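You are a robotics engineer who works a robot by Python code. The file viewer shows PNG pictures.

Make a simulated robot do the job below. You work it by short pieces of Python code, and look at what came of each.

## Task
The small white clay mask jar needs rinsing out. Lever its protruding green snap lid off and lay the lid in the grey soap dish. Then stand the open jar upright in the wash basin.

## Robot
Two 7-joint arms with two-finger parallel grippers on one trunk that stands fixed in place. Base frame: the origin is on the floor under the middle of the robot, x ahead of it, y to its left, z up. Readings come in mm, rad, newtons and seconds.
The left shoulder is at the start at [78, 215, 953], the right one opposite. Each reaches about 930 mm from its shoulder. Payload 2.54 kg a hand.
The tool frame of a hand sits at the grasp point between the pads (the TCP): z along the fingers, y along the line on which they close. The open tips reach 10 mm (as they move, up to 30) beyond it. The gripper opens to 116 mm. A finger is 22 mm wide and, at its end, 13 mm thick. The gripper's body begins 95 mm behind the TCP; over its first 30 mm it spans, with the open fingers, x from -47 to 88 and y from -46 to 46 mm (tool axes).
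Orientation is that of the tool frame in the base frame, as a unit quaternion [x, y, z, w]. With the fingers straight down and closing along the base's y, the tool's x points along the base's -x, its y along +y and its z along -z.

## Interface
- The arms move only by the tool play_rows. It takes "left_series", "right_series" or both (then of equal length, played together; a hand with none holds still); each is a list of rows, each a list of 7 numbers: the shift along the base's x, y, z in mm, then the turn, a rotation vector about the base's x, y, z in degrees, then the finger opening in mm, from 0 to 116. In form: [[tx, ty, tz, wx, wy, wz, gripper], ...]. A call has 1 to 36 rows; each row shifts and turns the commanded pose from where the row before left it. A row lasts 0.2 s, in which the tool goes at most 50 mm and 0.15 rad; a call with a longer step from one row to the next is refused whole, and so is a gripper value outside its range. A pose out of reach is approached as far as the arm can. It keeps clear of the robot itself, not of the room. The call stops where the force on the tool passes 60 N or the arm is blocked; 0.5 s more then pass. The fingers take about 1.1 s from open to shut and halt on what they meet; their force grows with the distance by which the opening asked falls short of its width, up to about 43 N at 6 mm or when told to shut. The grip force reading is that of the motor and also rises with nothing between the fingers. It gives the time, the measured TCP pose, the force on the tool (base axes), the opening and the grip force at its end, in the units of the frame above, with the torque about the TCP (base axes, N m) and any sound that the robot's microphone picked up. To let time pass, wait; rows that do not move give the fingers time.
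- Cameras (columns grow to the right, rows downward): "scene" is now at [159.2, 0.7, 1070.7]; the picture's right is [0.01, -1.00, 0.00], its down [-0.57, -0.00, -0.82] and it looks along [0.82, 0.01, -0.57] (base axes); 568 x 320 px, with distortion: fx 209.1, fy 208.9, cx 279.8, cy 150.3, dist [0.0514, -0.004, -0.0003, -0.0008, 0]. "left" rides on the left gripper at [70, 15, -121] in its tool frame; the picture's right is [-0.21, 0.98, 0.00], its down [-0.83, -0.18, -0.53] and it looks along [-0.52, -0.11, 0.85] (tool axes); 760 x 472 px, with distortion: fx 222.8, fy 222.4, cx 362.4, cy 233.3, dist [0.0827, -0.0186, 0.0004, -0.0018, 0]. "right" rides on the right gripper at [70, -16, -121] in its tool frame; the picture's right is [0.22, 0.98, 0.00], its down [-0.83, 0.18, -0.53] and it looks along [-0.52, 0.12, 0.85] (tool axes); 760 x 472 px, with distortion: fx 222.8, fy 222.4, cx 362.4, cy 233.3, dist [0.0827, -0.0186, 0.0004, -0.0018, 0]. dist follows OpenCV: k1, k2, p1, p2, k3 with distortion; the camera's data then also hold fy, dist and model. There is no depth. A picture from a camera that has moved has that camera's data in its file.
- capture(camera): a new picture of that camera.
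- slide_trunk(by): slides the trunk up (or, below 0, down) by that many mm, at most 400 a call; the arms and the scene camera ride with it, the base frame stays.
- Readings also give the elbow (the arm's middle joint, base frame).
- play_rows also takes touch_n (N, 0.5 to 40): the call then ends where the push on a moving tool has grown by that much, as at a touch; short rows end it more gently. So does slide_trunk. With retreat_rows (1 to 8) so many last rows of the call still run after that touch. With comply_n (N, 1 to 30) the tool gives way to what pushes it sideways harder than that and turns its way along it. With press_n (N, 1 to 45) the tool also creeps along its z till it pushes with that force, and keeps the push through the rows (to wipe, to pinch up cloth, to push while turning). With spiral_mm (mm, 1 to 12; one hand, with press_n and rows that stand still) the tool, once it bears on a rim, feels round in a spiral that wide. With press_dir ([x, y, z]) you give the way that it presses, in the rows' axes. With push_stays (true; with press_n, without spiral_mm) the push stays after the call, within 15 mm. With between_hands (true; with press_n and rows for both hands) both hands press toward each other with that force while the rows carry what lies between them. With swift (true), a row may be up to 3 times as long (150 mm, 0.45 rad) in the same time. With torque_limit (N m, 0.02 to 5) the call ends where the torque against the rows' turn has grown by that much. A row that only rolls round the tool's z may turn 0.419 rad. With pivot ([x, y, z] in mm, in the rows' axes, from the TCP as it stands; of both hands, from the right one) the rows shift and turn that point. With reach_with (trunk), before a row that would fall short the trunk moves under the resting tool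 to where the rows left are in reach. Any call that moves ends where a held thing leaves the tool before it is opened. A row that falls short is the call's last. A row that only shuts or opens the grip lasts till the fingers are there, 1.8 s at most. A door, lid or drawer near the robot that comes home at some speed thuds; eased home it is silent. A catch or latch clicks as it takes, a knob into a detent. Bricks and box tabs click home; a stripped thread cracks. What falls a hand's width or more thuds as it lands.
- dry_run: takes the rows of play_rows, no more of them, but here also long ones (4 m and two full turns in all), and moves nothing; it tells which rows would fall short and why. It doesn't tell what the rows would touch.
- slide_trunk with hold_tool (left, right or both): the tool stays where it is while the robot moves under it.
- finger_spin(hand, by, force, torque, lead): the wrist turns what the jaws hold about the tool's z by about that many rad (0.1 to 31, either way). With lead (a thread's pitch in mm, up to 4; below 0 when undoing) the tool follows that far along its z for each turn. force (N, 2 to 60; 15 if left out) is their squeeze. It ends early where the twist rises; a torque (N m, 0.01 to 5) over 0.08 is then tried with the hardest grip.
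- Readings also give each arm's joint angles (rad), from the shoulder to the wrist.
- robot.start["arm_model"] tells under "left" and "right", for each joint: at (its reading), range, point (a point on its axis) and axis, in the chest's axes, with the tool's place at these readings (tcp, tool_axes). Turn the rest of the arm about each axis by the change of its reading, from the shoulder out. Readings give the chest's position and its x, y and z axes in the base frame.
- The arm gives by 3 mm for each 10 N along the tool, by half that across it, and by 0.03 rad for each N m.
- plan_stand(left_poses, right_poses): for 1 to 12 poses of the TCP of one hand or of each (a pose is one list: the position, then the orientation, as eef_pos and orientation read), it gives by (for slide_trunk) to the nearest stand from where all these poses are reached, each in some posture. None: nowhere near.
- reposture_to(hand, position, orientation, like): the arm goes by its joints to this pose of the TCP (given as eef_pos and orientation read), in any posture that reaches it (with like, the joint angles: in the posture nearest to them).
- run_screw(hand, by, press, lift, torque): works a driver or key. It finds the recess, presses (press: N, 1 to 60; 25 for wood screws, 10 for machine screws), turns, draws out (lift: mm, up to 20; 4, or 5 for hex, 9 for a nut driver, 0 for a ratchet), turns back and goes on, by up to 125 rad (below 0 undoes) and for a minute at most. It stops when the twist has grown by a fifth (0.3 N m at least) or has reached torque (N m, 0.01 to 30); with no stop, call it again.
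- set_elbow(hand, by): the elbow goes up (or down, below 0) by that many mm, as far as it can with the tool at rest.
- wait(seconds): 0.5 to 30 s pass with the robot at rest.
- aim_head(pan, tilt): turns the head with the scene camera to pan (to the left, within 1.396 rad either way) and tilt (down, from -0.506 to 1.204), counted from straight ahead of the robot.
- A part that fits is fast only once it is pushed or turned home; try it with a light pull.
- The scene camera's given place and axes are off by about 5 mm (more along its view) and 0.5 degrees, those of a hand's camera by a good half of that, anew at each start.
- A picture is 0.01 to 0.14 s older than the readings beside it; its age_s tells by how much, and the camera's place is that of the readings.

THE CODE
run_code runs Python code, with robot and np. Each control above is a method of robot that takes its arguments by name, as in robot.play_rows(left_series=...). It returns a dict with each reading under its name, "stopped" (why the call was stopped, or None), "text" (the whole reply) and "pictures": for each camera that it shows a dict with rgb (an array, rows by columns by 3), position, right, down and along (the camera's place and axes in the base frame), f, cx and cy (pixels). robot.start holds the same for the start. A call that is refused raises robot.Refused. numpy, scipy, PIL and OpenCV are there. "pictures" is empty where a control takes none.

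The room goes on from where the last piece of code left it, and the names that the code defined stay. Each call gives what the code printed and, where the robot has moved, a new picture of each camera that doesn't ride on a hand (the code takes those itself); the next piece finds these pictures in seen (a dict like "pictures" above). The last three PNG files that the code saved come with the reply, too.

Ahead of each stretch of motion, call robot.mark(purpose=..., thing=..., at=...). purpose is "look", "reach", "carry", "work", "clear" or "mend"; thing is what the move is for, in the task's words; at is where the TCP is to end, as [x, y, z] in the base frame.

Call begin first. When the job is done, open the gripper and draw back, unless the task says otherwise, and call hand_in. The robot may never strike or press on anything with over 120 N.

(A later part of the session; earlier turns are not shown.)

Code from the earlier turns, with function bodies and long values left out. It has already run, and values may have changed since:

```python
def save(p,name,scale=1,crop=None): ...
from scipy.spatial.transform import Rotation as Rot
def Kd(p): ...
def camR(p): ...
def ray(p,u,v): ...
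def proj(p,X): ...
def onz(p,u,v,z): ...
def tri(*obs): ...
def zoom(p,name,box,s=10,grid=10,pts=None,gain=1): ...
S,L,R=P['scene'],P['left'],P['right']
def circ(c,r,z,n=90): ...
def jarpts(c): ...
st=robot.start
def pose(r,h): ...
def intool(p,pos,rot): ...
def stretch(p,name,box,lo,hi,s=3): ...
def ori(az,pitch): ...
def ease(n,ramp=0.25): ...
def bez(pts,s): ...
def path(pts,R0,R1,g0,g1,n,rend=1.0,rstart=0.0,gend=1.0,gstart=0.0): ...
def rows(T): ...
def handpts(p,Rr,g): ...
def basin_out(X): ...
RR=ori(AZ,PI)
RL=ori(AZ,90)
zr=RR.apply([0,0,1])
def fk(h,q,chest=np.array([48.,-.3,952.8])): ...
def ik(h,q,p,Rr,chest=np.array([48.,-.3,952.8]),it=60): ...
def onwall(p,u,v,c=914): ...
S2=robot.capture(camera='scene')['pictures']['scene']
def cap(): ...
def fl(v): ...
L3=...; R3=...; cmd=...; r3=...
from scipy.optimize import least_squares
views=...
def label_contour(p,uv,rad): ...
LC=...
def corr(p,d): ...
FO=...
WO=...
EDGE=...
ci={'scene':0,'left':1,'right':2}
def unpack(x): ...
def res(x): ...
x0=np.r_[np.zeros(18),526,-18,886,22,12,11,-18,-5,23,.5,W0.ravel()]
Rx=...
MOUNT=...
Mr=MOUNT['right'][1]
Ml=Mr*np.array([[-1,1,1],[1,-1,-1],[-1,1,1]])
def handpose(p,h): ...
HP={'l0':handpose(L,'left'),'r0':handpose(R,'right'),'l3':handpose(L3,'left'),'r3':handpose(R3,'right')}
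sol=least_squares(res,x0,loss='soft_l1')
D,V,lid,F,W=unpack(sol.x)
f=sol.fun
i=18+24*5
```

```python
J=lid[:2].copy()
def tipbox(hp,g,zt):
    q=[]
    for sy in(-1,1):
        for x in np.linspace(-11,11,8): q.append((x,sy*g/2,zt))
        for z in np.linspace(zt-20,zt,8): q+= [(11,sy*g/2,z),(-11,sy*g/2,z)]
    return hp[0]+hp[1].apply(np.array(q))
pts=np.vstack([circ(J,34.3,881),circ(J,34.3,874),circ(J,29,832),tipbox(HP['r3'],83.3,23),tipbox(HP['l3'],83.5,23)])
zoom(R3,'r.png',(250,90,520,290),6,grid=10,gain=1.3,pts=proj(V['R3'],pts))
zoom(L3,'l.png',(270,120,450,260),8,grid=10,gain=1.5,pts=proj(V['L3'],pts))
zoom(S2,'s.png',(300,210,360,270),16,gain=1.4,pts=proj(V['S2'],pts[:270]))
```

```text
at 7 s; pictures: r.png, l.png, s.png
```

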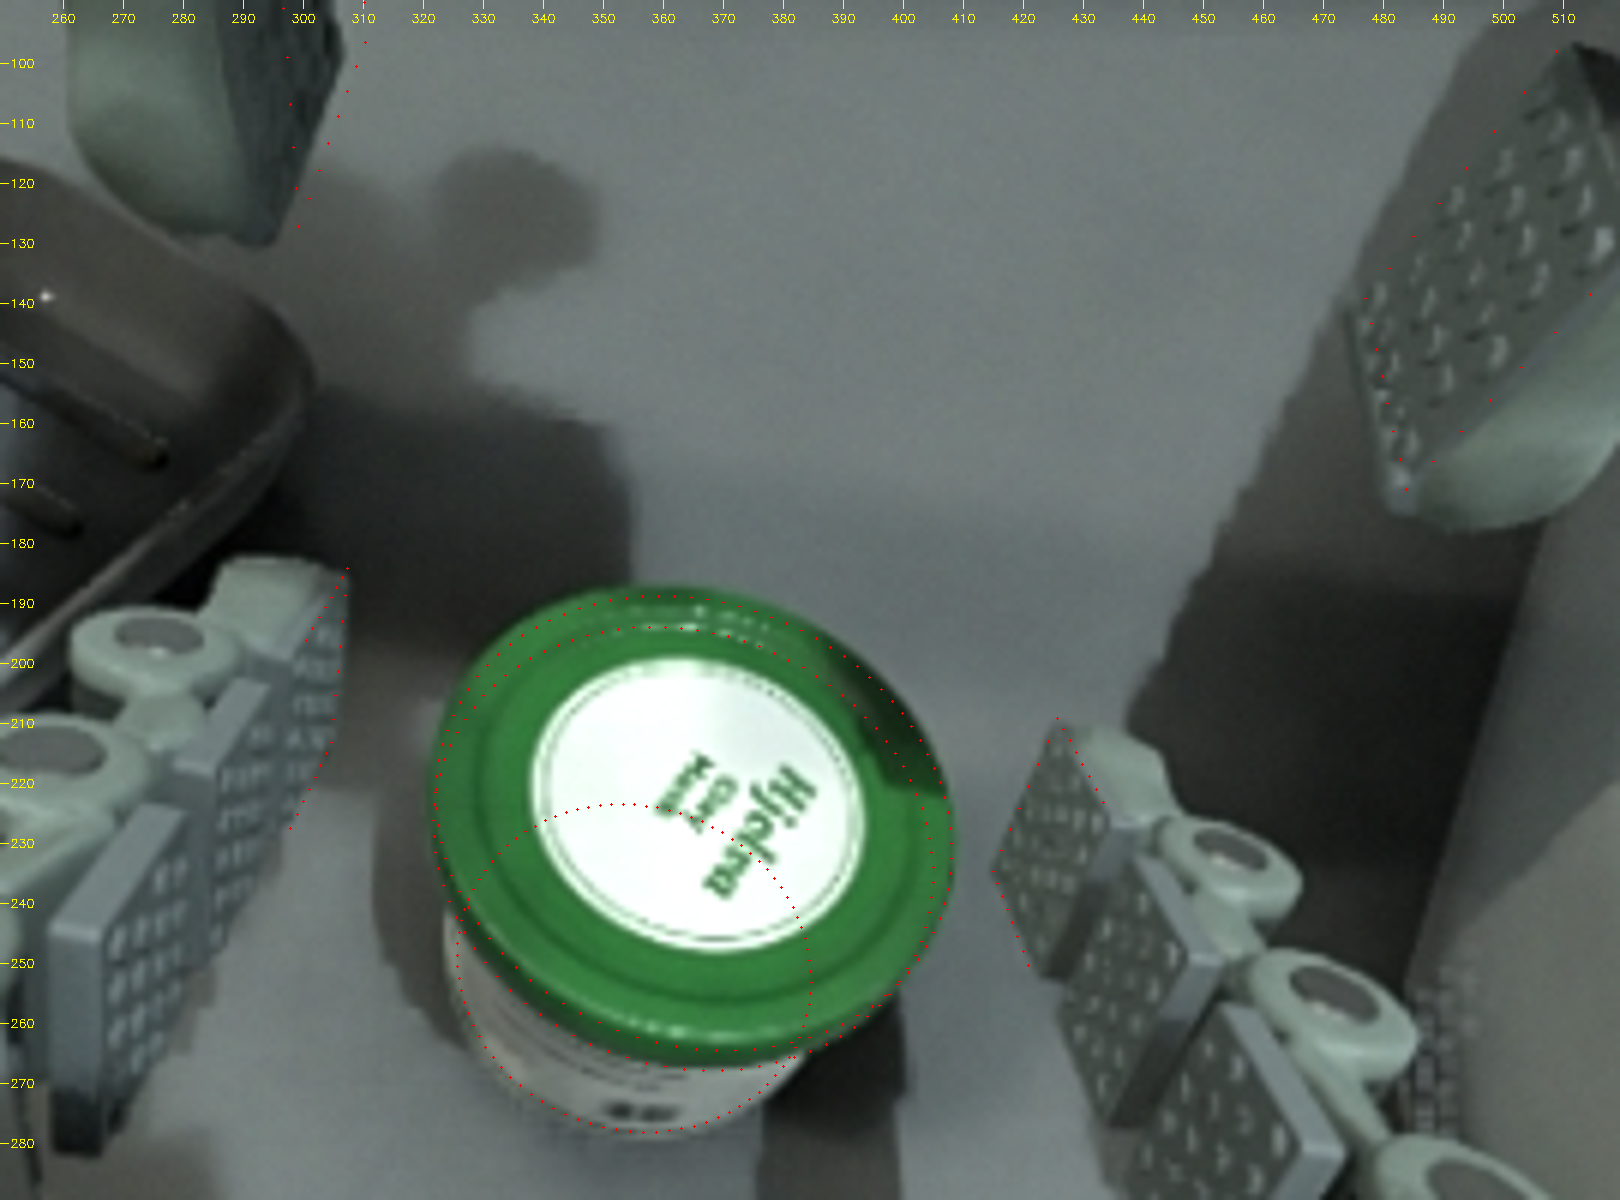

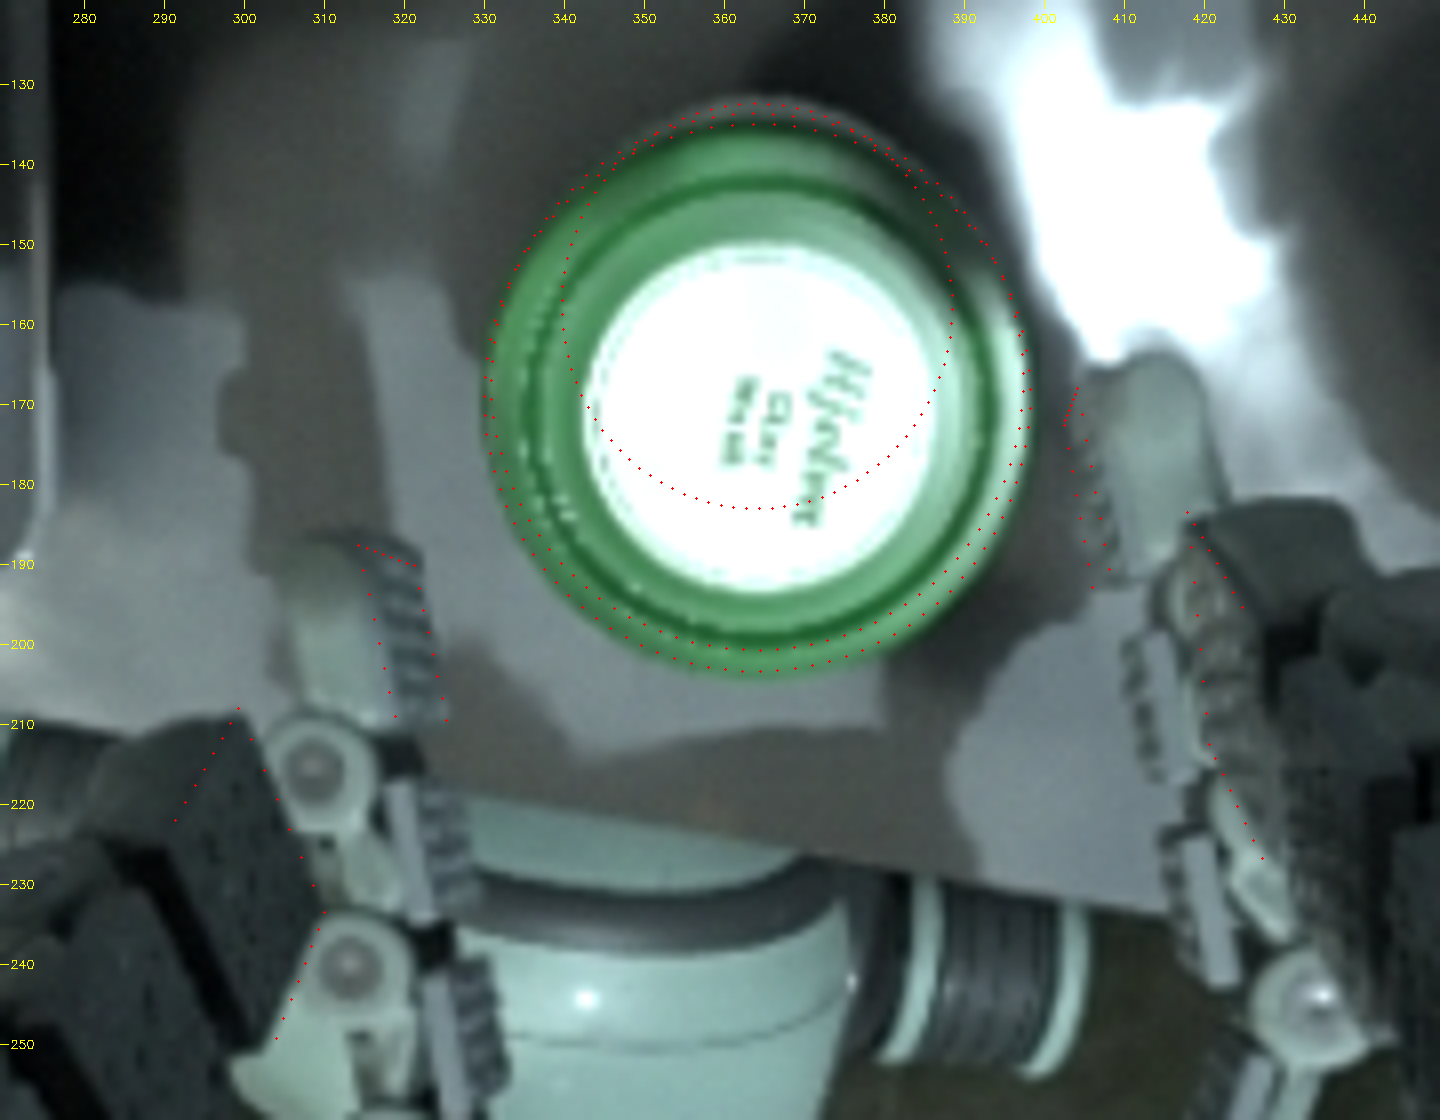

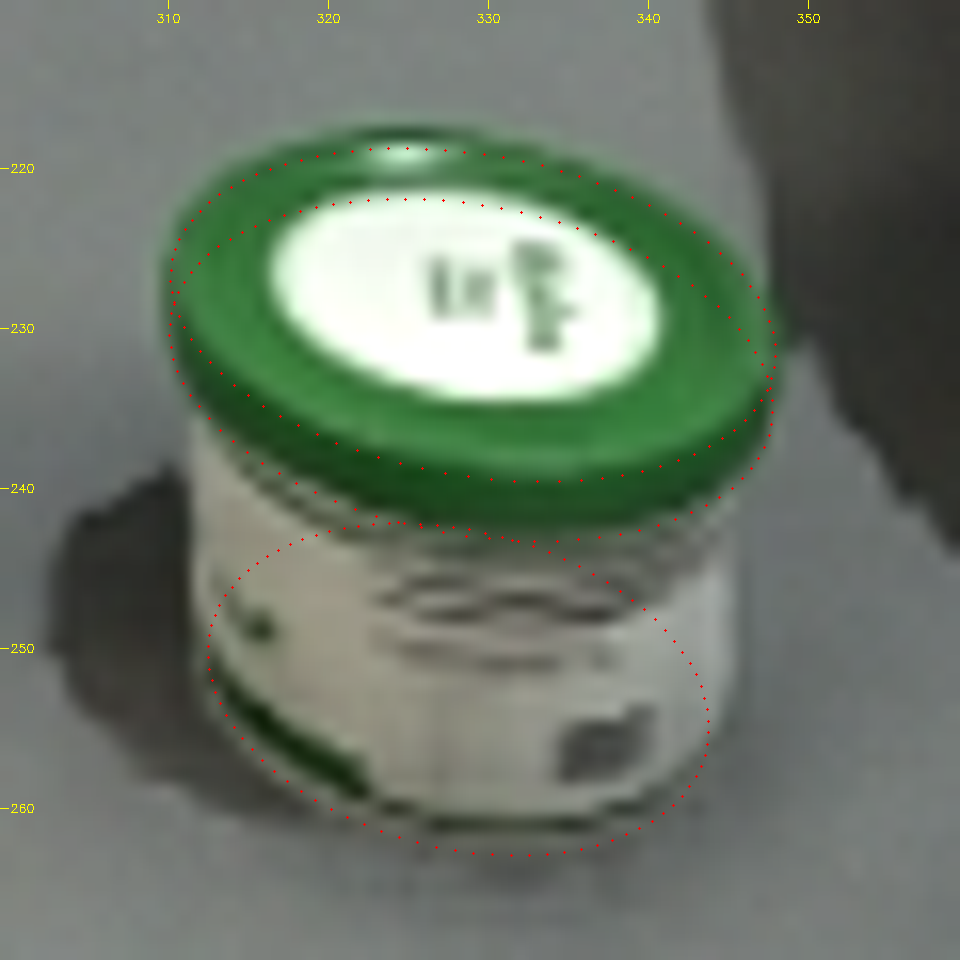

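```python
np.set_printoptions(precision=1)
ZC=831.
gRt=np.r_[J,ZC+19]-17*zr
gR=gRt-np.array([-3.6,1.0,1.1])
hL=np.r_[J,914.]-np.array([.5,1.0,0])
TR=path([cmd['right'][0],[gR[0]-1,gR[1],890],gR],cmd['right'][1],RR,84,84,7)
TL=path([cmd['left'][0],hL],RL,RL,84,84,7)
TR+=[(gR,RR,52)]; TL+=[TL[-1]]
robot.mark(purpose='reach',thing='small white clay mask jar',at=fl(gR))
r=robot.play_rows(left_series=rows(TL),right_series=rows(TR))
print(r['text'])
cmd={'left':TL[-1],'right':TR[-1]}
def cap():
    return [corr(robot.capture(camera=c)['pictures'][c],D[ci[c]])|{'raw':None} for c in ('scene','left','right')]
def cap():
    o=[]
    for c in ('scene','left','right'):
        p=robot.capture(camera=c)['pictures'][c]; q=corr(p,D[ci[c]])
        if c!='scene': q['hand']=handpose(p,c)
        o.append(q)
    return o
S4,L4,R4=cap(); r4=r
print(L4['hand'][0],R4['hand'][0],gRt)
pts=np.vstack([circ(J,34.3,882),circ(J,34.3,875),circ(J,21.84,882.1),tipbox(R4['hand'],r['right_opening'],27),tipbox(L4['hand'],83.5,22.5)])
zoom(R4,'r.png',(220,60,540,300),5,grid=10,gain=1.3,pts=proj(R4,pts))
zoom(L4,'l.png',(250,120,490,300),6,grid=10,gain=1.5,pts=proj(L4,pts))
```

```text
time: 10.1
left_eef_pos: [529.0, -20.3, 914.6]
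left_orientation: [0.978, 0.207, -0.003, 0.0]
left_force: [0.4, -0.2, -0.2]
left_ft_torque: [-0.01, 0.01, 0.01]
left_opening: 83.5
left_gripper_force: 0.0
left_joint angles: [2.016, 0.262, -1.616, 1.438, 1.991, -1.695, -1.531]
left_elbow: [390.6, 286.1, 1101.6]
right_eef_pos: [519.0, -27.7, 855.9]
right_orientation: [0.825, 0.176, 0.525, -0.114]
right_force: [-0.4, -0.1, 1.1]
right_ft_torque: [0.02, -0.01, -0.01]
right_opening: 61.7
right_gripper_force: 39.2
right_joint angles: [-0.984, 2.461, 1.0, 2.47, -2.707, 1.07, 1.869]
right_elbow: [319.8, -423.6, 1098.8]
left joints allow a turn about the tool's z of: [1.571, -5.061]
right joints allow a turn about the tool's z of: [1.222, -5.061]
trunk travel left (down, up): [-190.0, 99.0]
chest position: [48.3, 1.1, 952.2]
chest axes: [[1.0, 0.0, 0.0], [0.0, 1.0, 0.0], [0.0, 0.0, 1.0]]
head pan, tilt: [0.15, 0.201]
[528.9 -19.6 914.1] [516.9 -26.5 856.4] [514.9 -25.5 857.2]
at 10 s; pictures: scene, r.png, l.png
```

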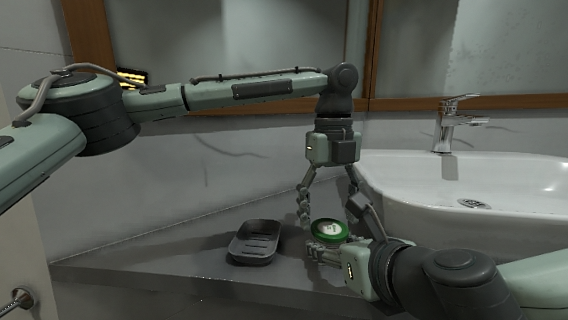

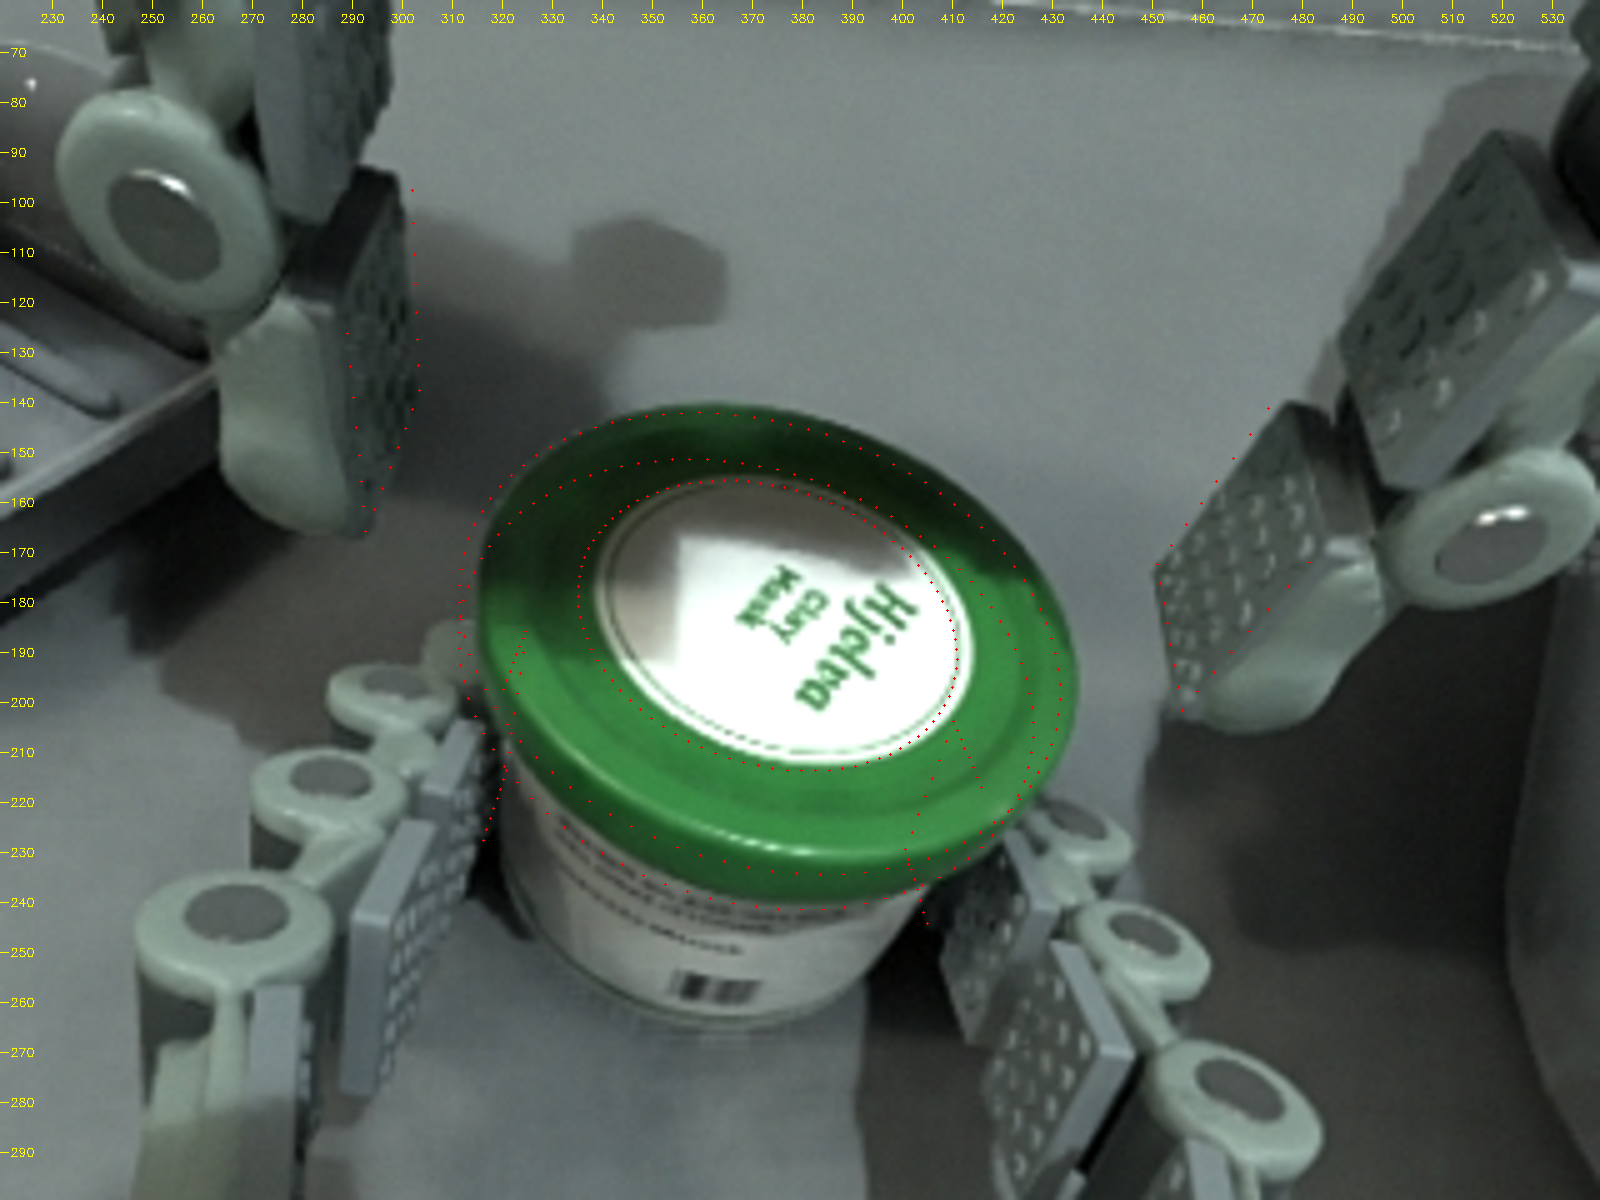

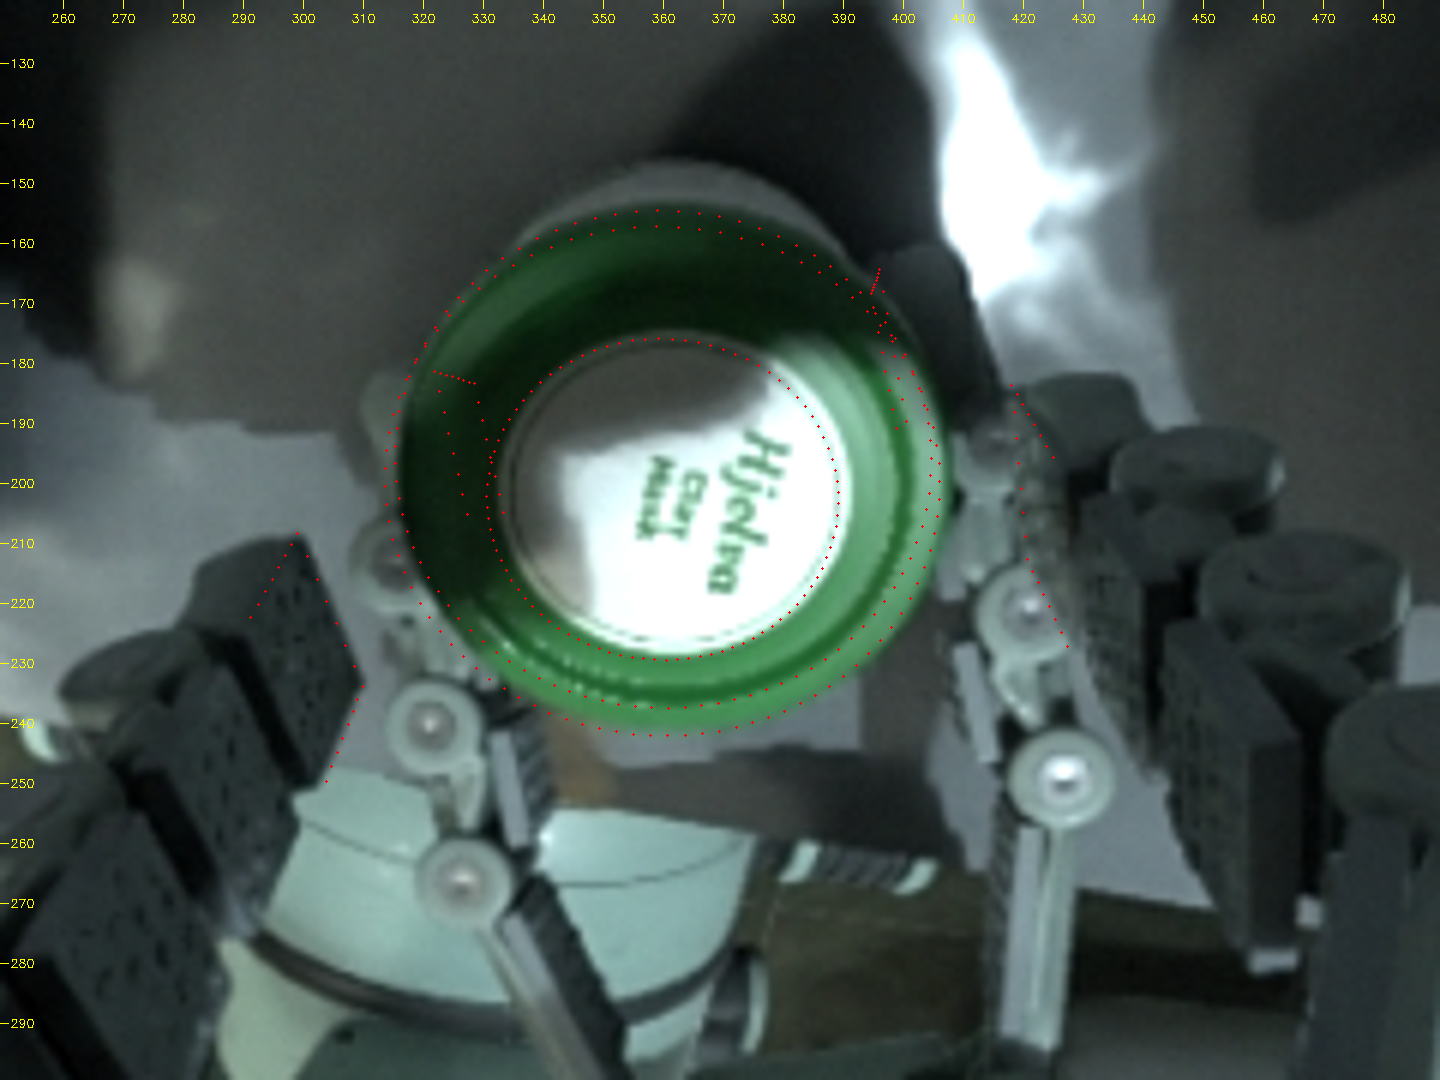

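```python
J=np.array([530.3,-20.4])
gL=cmd['left'][0]+(np.r_[J,898.5]-L4['hand'][0])
TL=path([cmd['left'][0],gL],RL,RL,84,80,3)+[(gL,RL,58)]
robot.mark(purpose='reach',thing='green snap lid',at=fl(gL))
r=robot.play_rows(left_series=rows(TL))
print(r['text']); cmd['left']=TL[-1]
S5,L5,R5=cap(); r5=r
print(L5['hand'][0],R5['hand'][0])
pts=np.vstack([circ(J,34.3,882),circ(J,34.3,875),circ(J,21.84,882.1),tipbox(L5['hand'],r['left_opening'],26)])
zoom(R5,'r.png',(220,60,540,300),5,grid=10,gain=1.5,pts=proj(R5,pts))
zoom(L5,'l.png',(250,120,490,300),6,grid=10,gain=1.7,pts=proj(L5,pts))
zoom(S5,'s.png',(280,190,380,280),10,gain=1.6)
```

```text
time: 12.0
left_eef_pos: [530.3, -20.7, 899.0]
left_orientation: [0.978, 0.207, -0.003, 0.0]
left_force: [0.2, 0.1, 0.8]
left_ft_torque: [-0.01, -0.03, -0.03]
left_opening: 71.4
left_gripper_force: 42.7
left_joint angles: [1.99, 0.265, -1.623, 1.456, 1.969, -1.672, -1.524]
left_elbow: [389.2, 290.0, 1088.8]
right_eef_pos: [519.0, -27.7, 855.9]
right_orientation: [0.825, 0.176, 0.525, -0.114]
right_force: [-0.7, 0.8, 0.8]
right_ft_torque: [0.02, -0.01, 0.03]
right_opening: 61.7
right_gripper_force: 39.0
right_joint angles: [-0.984, 2.461, 1.0, 2.47, -2.707, 1.07, 1.871]
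right_elbow: [319.8, -423.6, 1098.8]
left joints allow a turn about the tool's z of: [1.571, -5.061]
trunk travel left (down, up): [-190.0, 99.0]
chest position: [48.2, 1.1, 952.2]
chest axes: [[1.0, 0.0, 0.0001], [0.0, 1.0, 0.0], [-0.0001, 0.0, 1.0]]
head pan, tilt: [0.15, 0.201]
[529.5 -19.4 898. ] [516.8 -26.4 856.4]
at 12 s; pictures: scene, r.png, l.png, s.png
```

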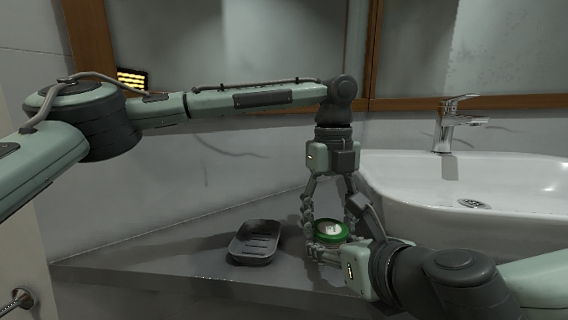

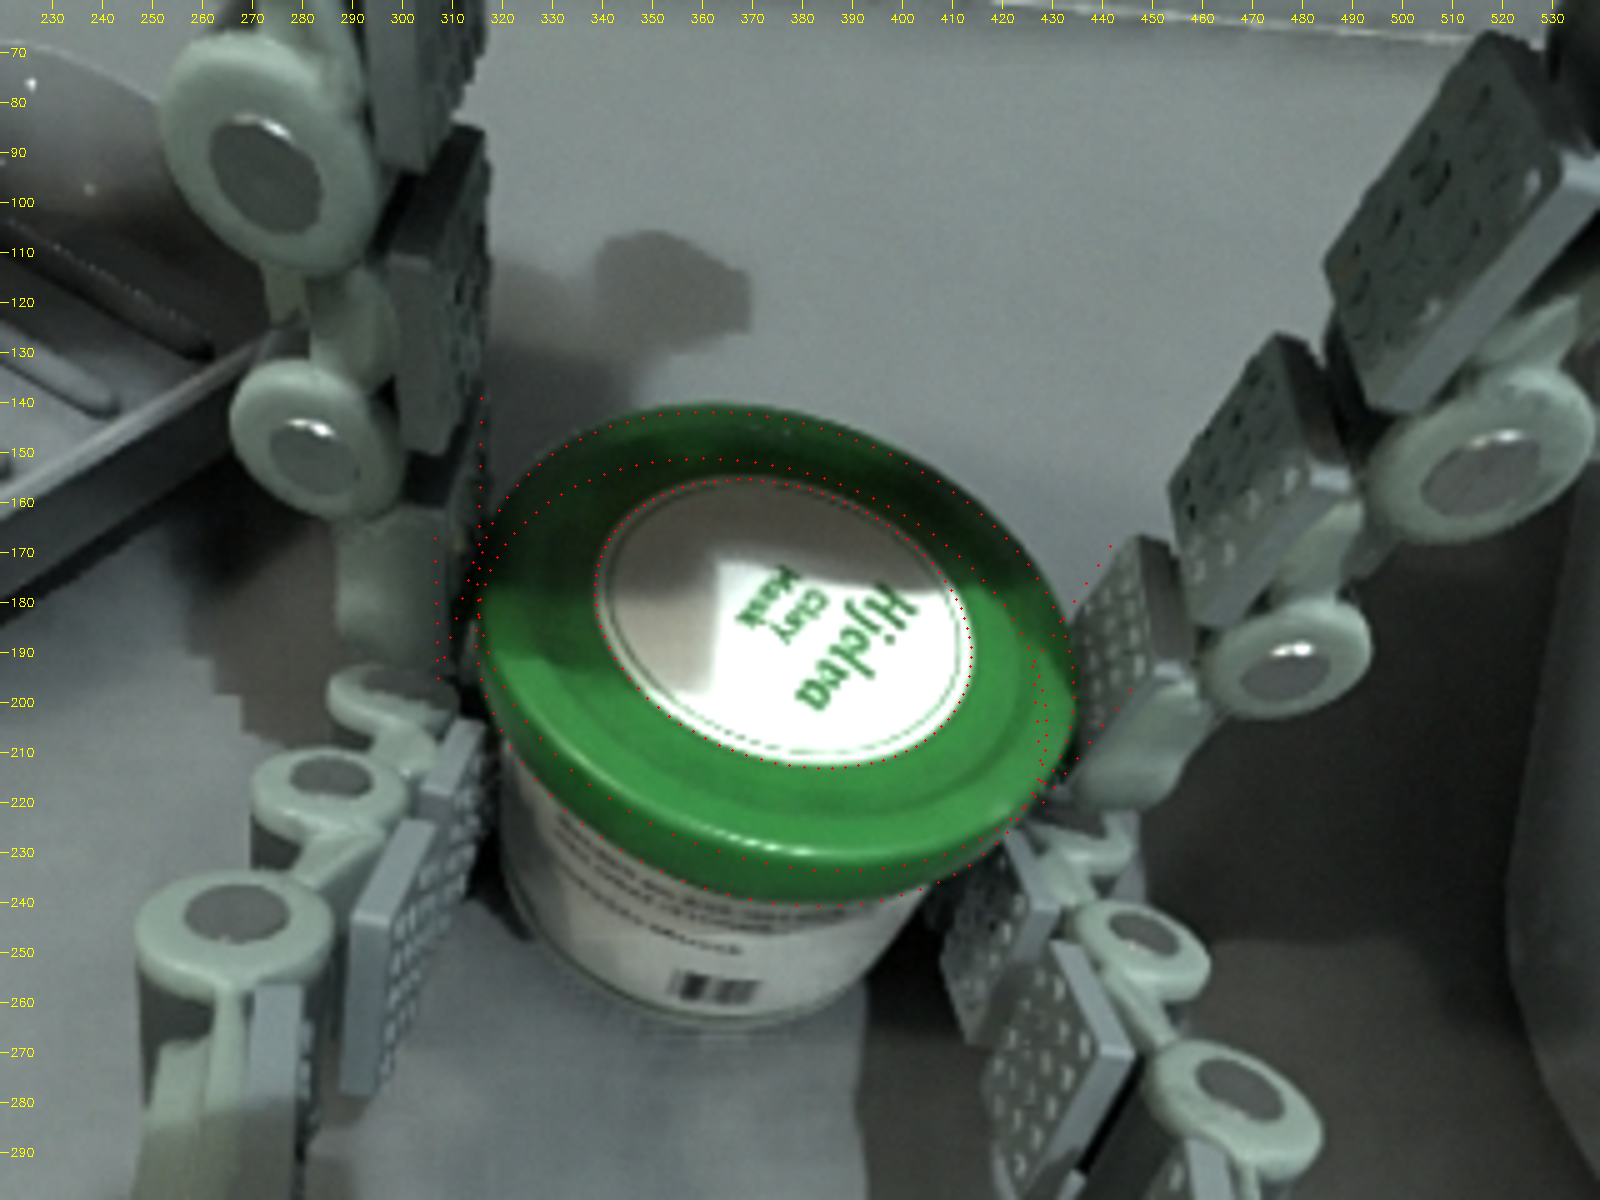

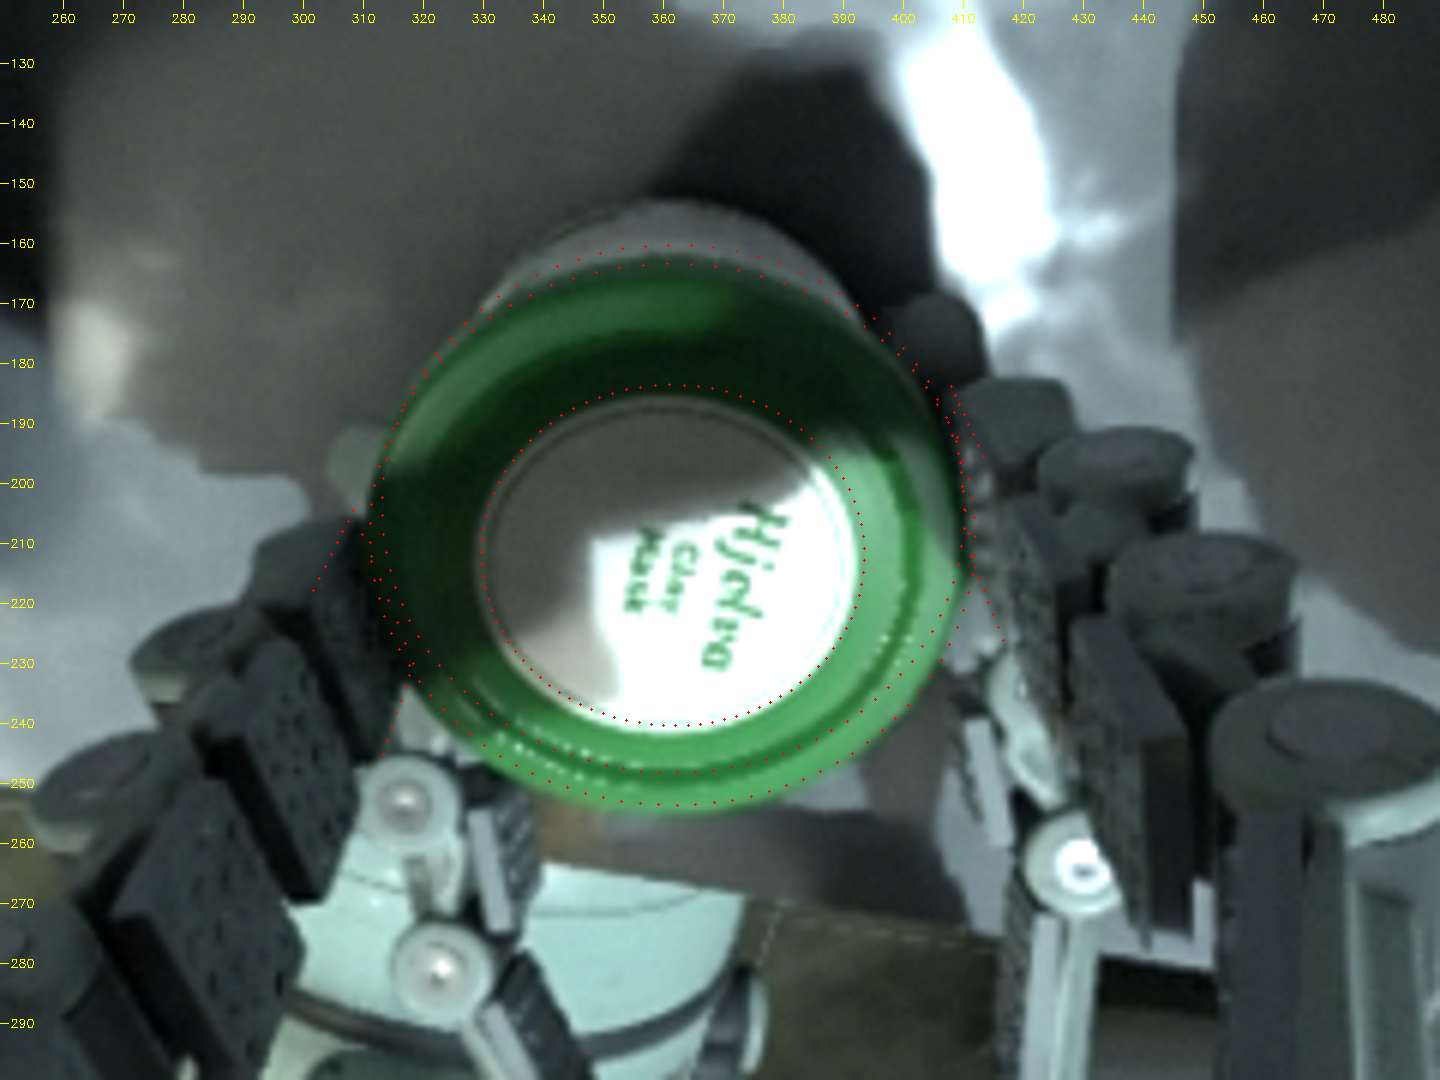

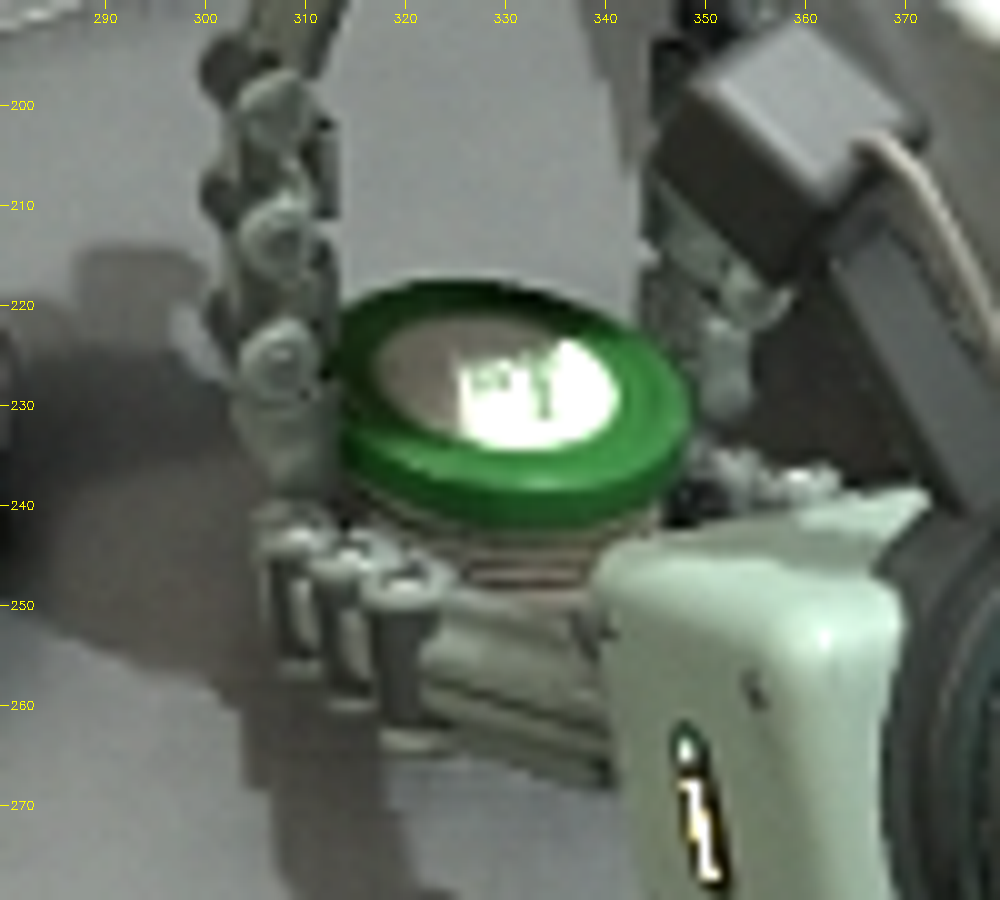

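```python
xl=RL.apply([1,0,0]); yl=RL.apply([0,1,0])
piv=gL-33*yl+[0,0,-20]
def lev(deg,up):
    Q=Rot.from_rotvec(-xl*np.radians(deg)); return (piv+Q.apply(gL-piv)+[0,0,up],Q*RL,58)
TL=[lev(d,d*.3) for d in np.linspace(0,9,7)]
robot.mark(purpose='work',thing='green snap lid',at=fl(TL[-1][0]))
r=robot.play_rows(left_series=rows(TL))
print(r['text']); cmd['left']=TL[-1]
S6,L6,R6=cap(); r6=r
print(L6['hand'][0],R6['hand'][0])
zoom(R6,'r.png',(220,60,540,300),4,grid=20,gain=1.5)
zoom(L6,'l.png',(250,120,490,300),5,grid=20,gain=1.7)
zoom(S6,'s.png',(280,190,380,280),10,gain=1.6)
```

```text
time: 13.4
left_eef_pos: [529.1, -17.4, 902.2]
left_orientation: [0.977, 0.207, 0.011, 0.046]
left_force: [0.8, -1.8, -8.1]
left_ft_torque: [1.81, 0.66, -0.04]
left_opening: 71.4
left_gripper_force: 43.5
left_joint angles: [1.993, 0.337, -1.611, 1.543, 1.958, -1.587, -1.504]
left_elbow: [385.6, 315.1, 1092.6]
right_eef_pos: [518.1, -26.7, 859.8]
right_orientation: [0.819, 0.194, 0.532, -0.088]
right_force: [-1.7, 1.7, 6.5]
right_ft_torque: [-1.84, -0.81, 0.03]
right_opening: 62.4
right_gripper_force: 40.0
right_joint angles: [-0.963, 2.489, 0.991, 2.471, -2.697, 1.101, 1.836]
right_elbow: [321.5, -416.3, 1110.3]
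left joints allow a turn about the tool's z of: [1.571, -5.061]
trunk travel left (down, up): [-190.0, 99.0]
chest position: [46.7, 0.1, 954.0]
chest axes: [[1.0, -0.0001, -0.0001], [0.0001, 1.0, -0.0002], [0.0001, 0.0002, 1.0]]
head pan, tilt: [0.15, 0.201]
[529.2 -18.4 900.8] [517.1 -27.3 860.3]
at 13 s; pictures: scene, r.png, l.png, s.png
```

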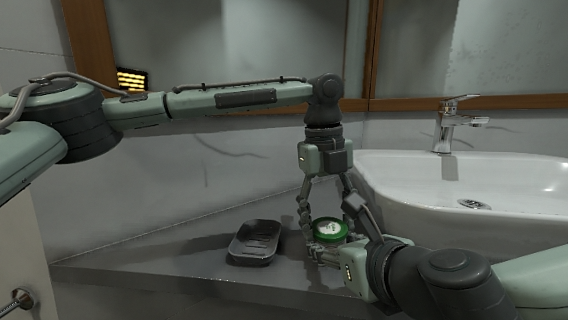

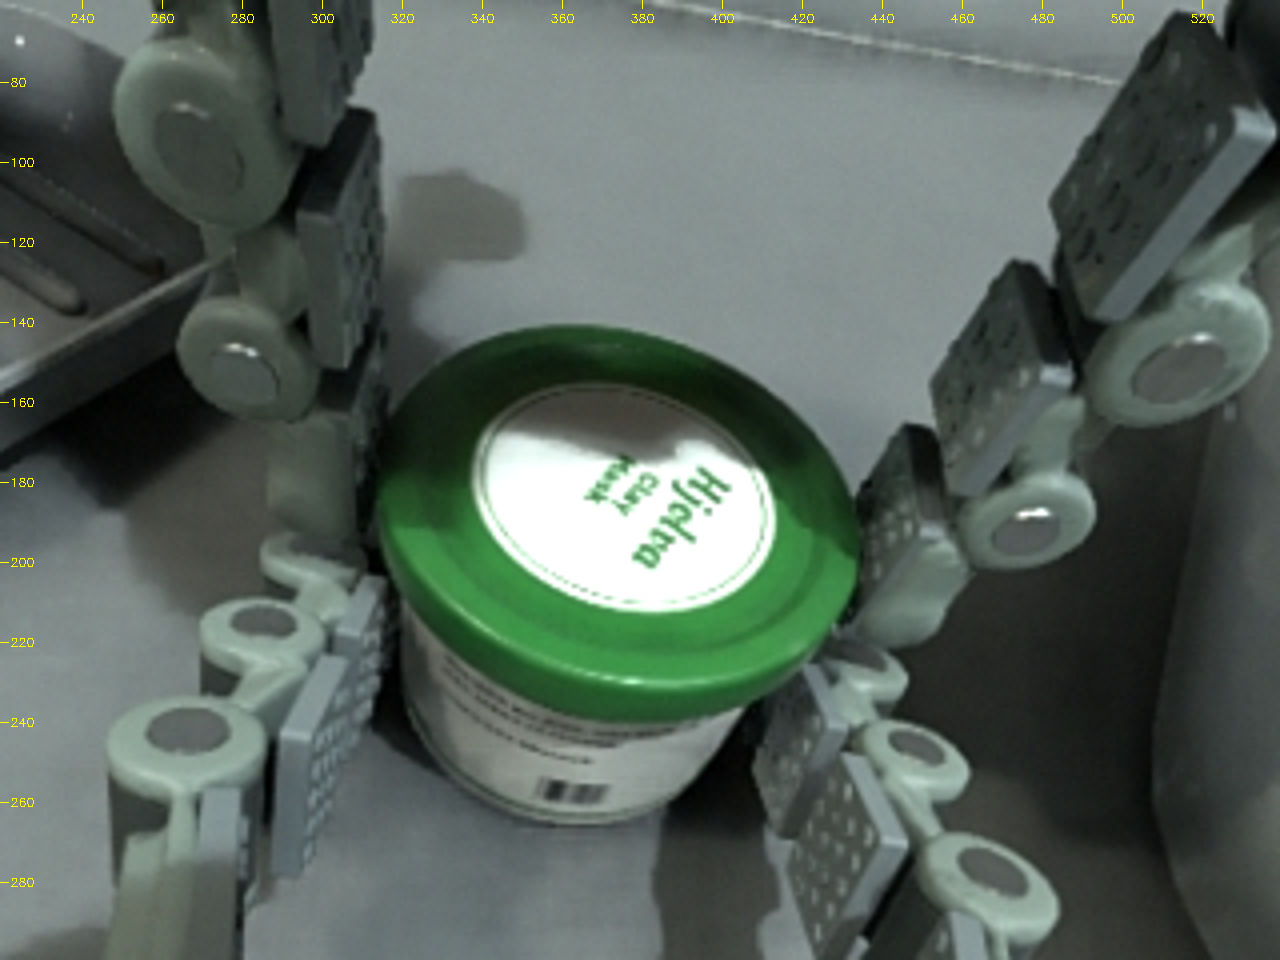

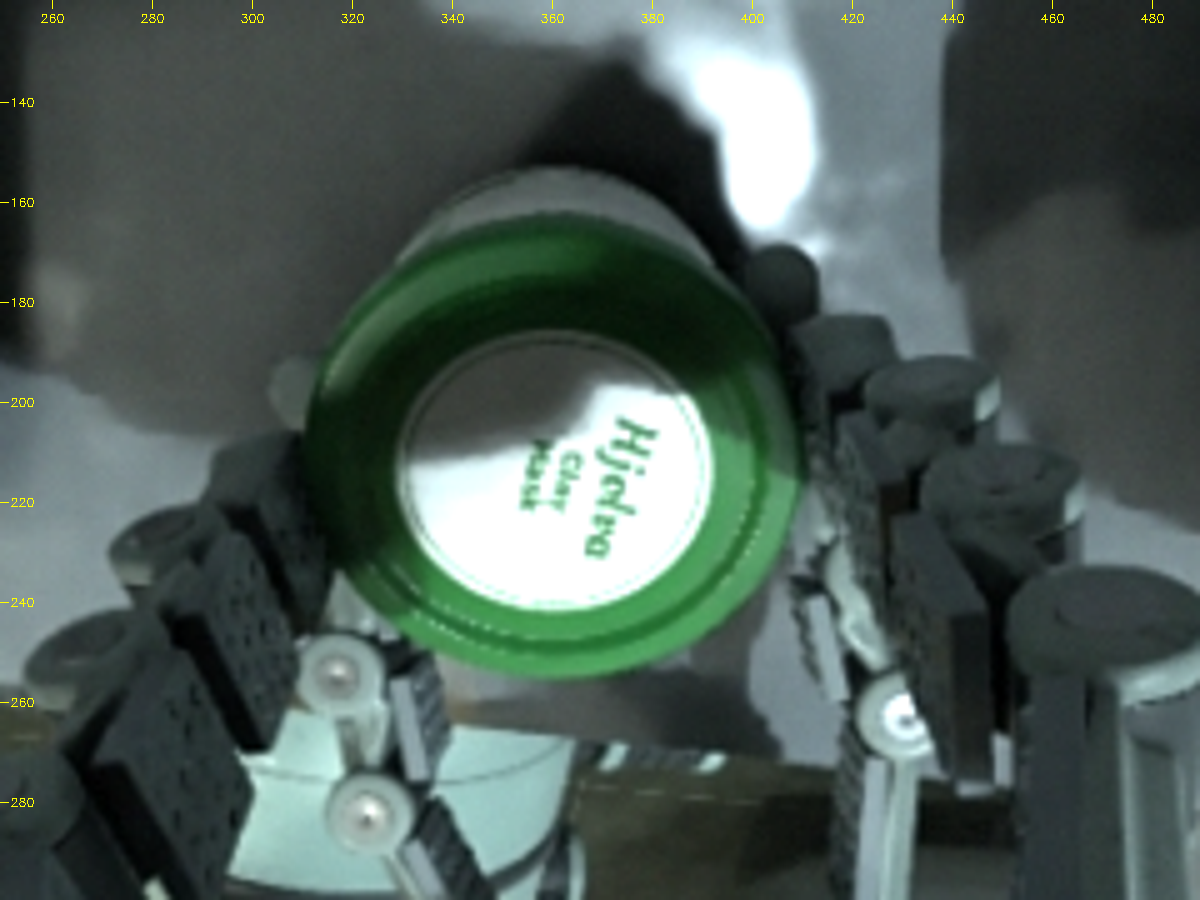

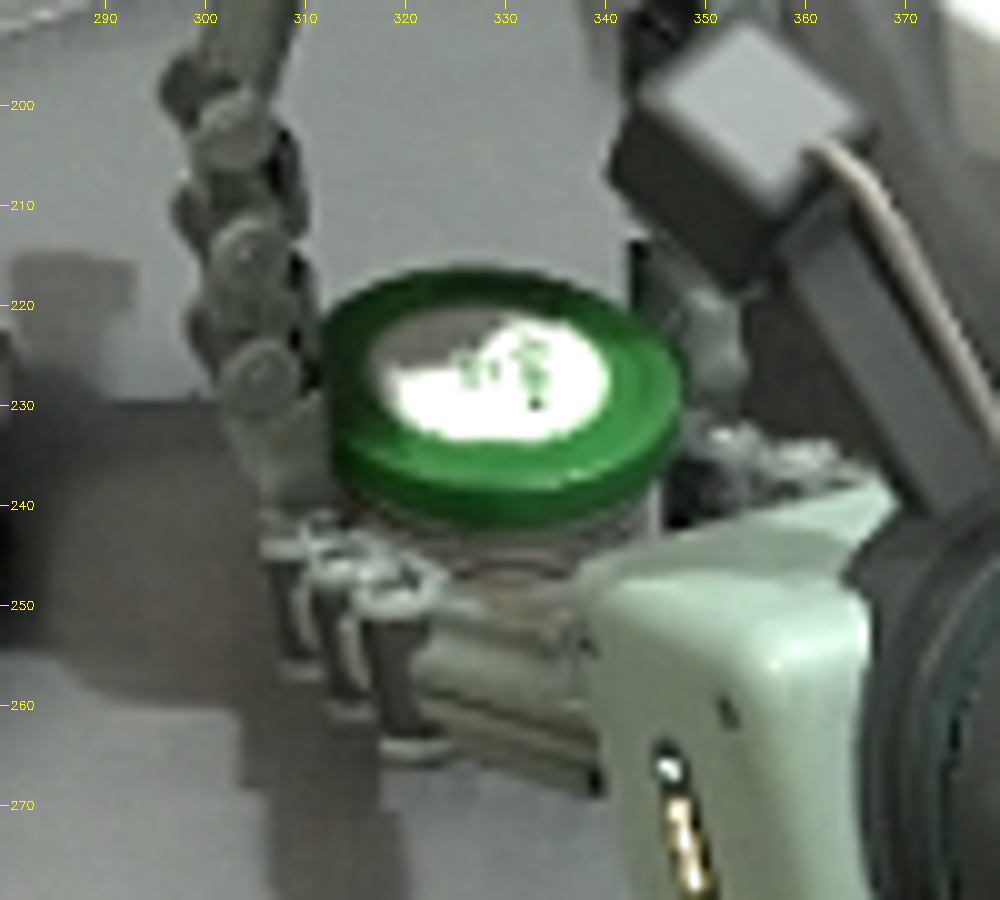

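```python
TL=[lev(9+s*1.0,2.7+s*9) for s in np.linspace(0,1,7)]
TR=[(gR+[0,0,2.5*s],RR,52) for s in np.linspace(0,1,7)]
robot.mark(purpose='work',thing='green snap lid',at=fl(TL[-1][0]))
r=robot.play_rows(left_series=rows(TL),right_series=rows(TR))
print(r['text']); cmd['left']=TL[-1]; cmd['right']=TR[-1]
def look3():
    global Sx,Lx,Rx
    Sx,Lx,Rx=cap()
    print(Lx['hand'][0],Rx['hand'][0])
    zoom(Rx,'r.png',(220,60,540,300),4,grid=20,gain=1.5)
    zoom(Lx,'l.png',(250,120,490,300),5,grid=20,gain=1.7)
    zoom(Sx,'s.png',(280,190,380,280),10,gain=1.6)
look3()
```

```text
time: 14.9
left_eef_pos: [529.3, -16.7, 916.1]
left_orientation: [0.974, 0.208, 0.018, 0.086]
left_force: [0.0, -0.1, -0.2]
left_ft_torque: [-0.03, -0.03, -0.01]
left_opening: 71.4
left_gripper_force: 42.9
left_joint angles: [1.993, 0.389, -1.576, 1.581, 1.955, -1.543, -1.503]
left_elbow: [378.8, 329.0, 1088.2]
right_eef_pos: [516.7, -26.5, 857.7]
right_orientation: [0.826, 0.177, 0.523, -0.111]
right_force: [0.2, 0.1, -0.8]
right_ft_torque: [-0.02, 0.0, 0.0]
right_opening: 62.4
right_gripper_force: 39.4
right_joint angles: [-0.977, 2.468, 1.004, 2.47, -2.69, 1.075, 1.868]
right_elbow: [321.4, -418.8, 1102.4]
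left joints allow a turn about the tool's z of: [1.571, -5.061]
right joints allow a turn about the tool's z of: [1.222, -5.061]
trunk travel left (down, up): [-190.0, 99.0]
chest position: [46.8, -0.0, 954.0]
chest axes: [[1.0, 0.0, -0.0001], [0.0, 1.0, -0.0001], [0.0001, 0.0001, 1.0]]
head pan, tilt: [0.15, 0.201]
heard: pop
[528.9 -16.5 915.1] [517.1 -24.4 859. ]
at 15 s; pictures: scene, r.png, l.png, s.png
```

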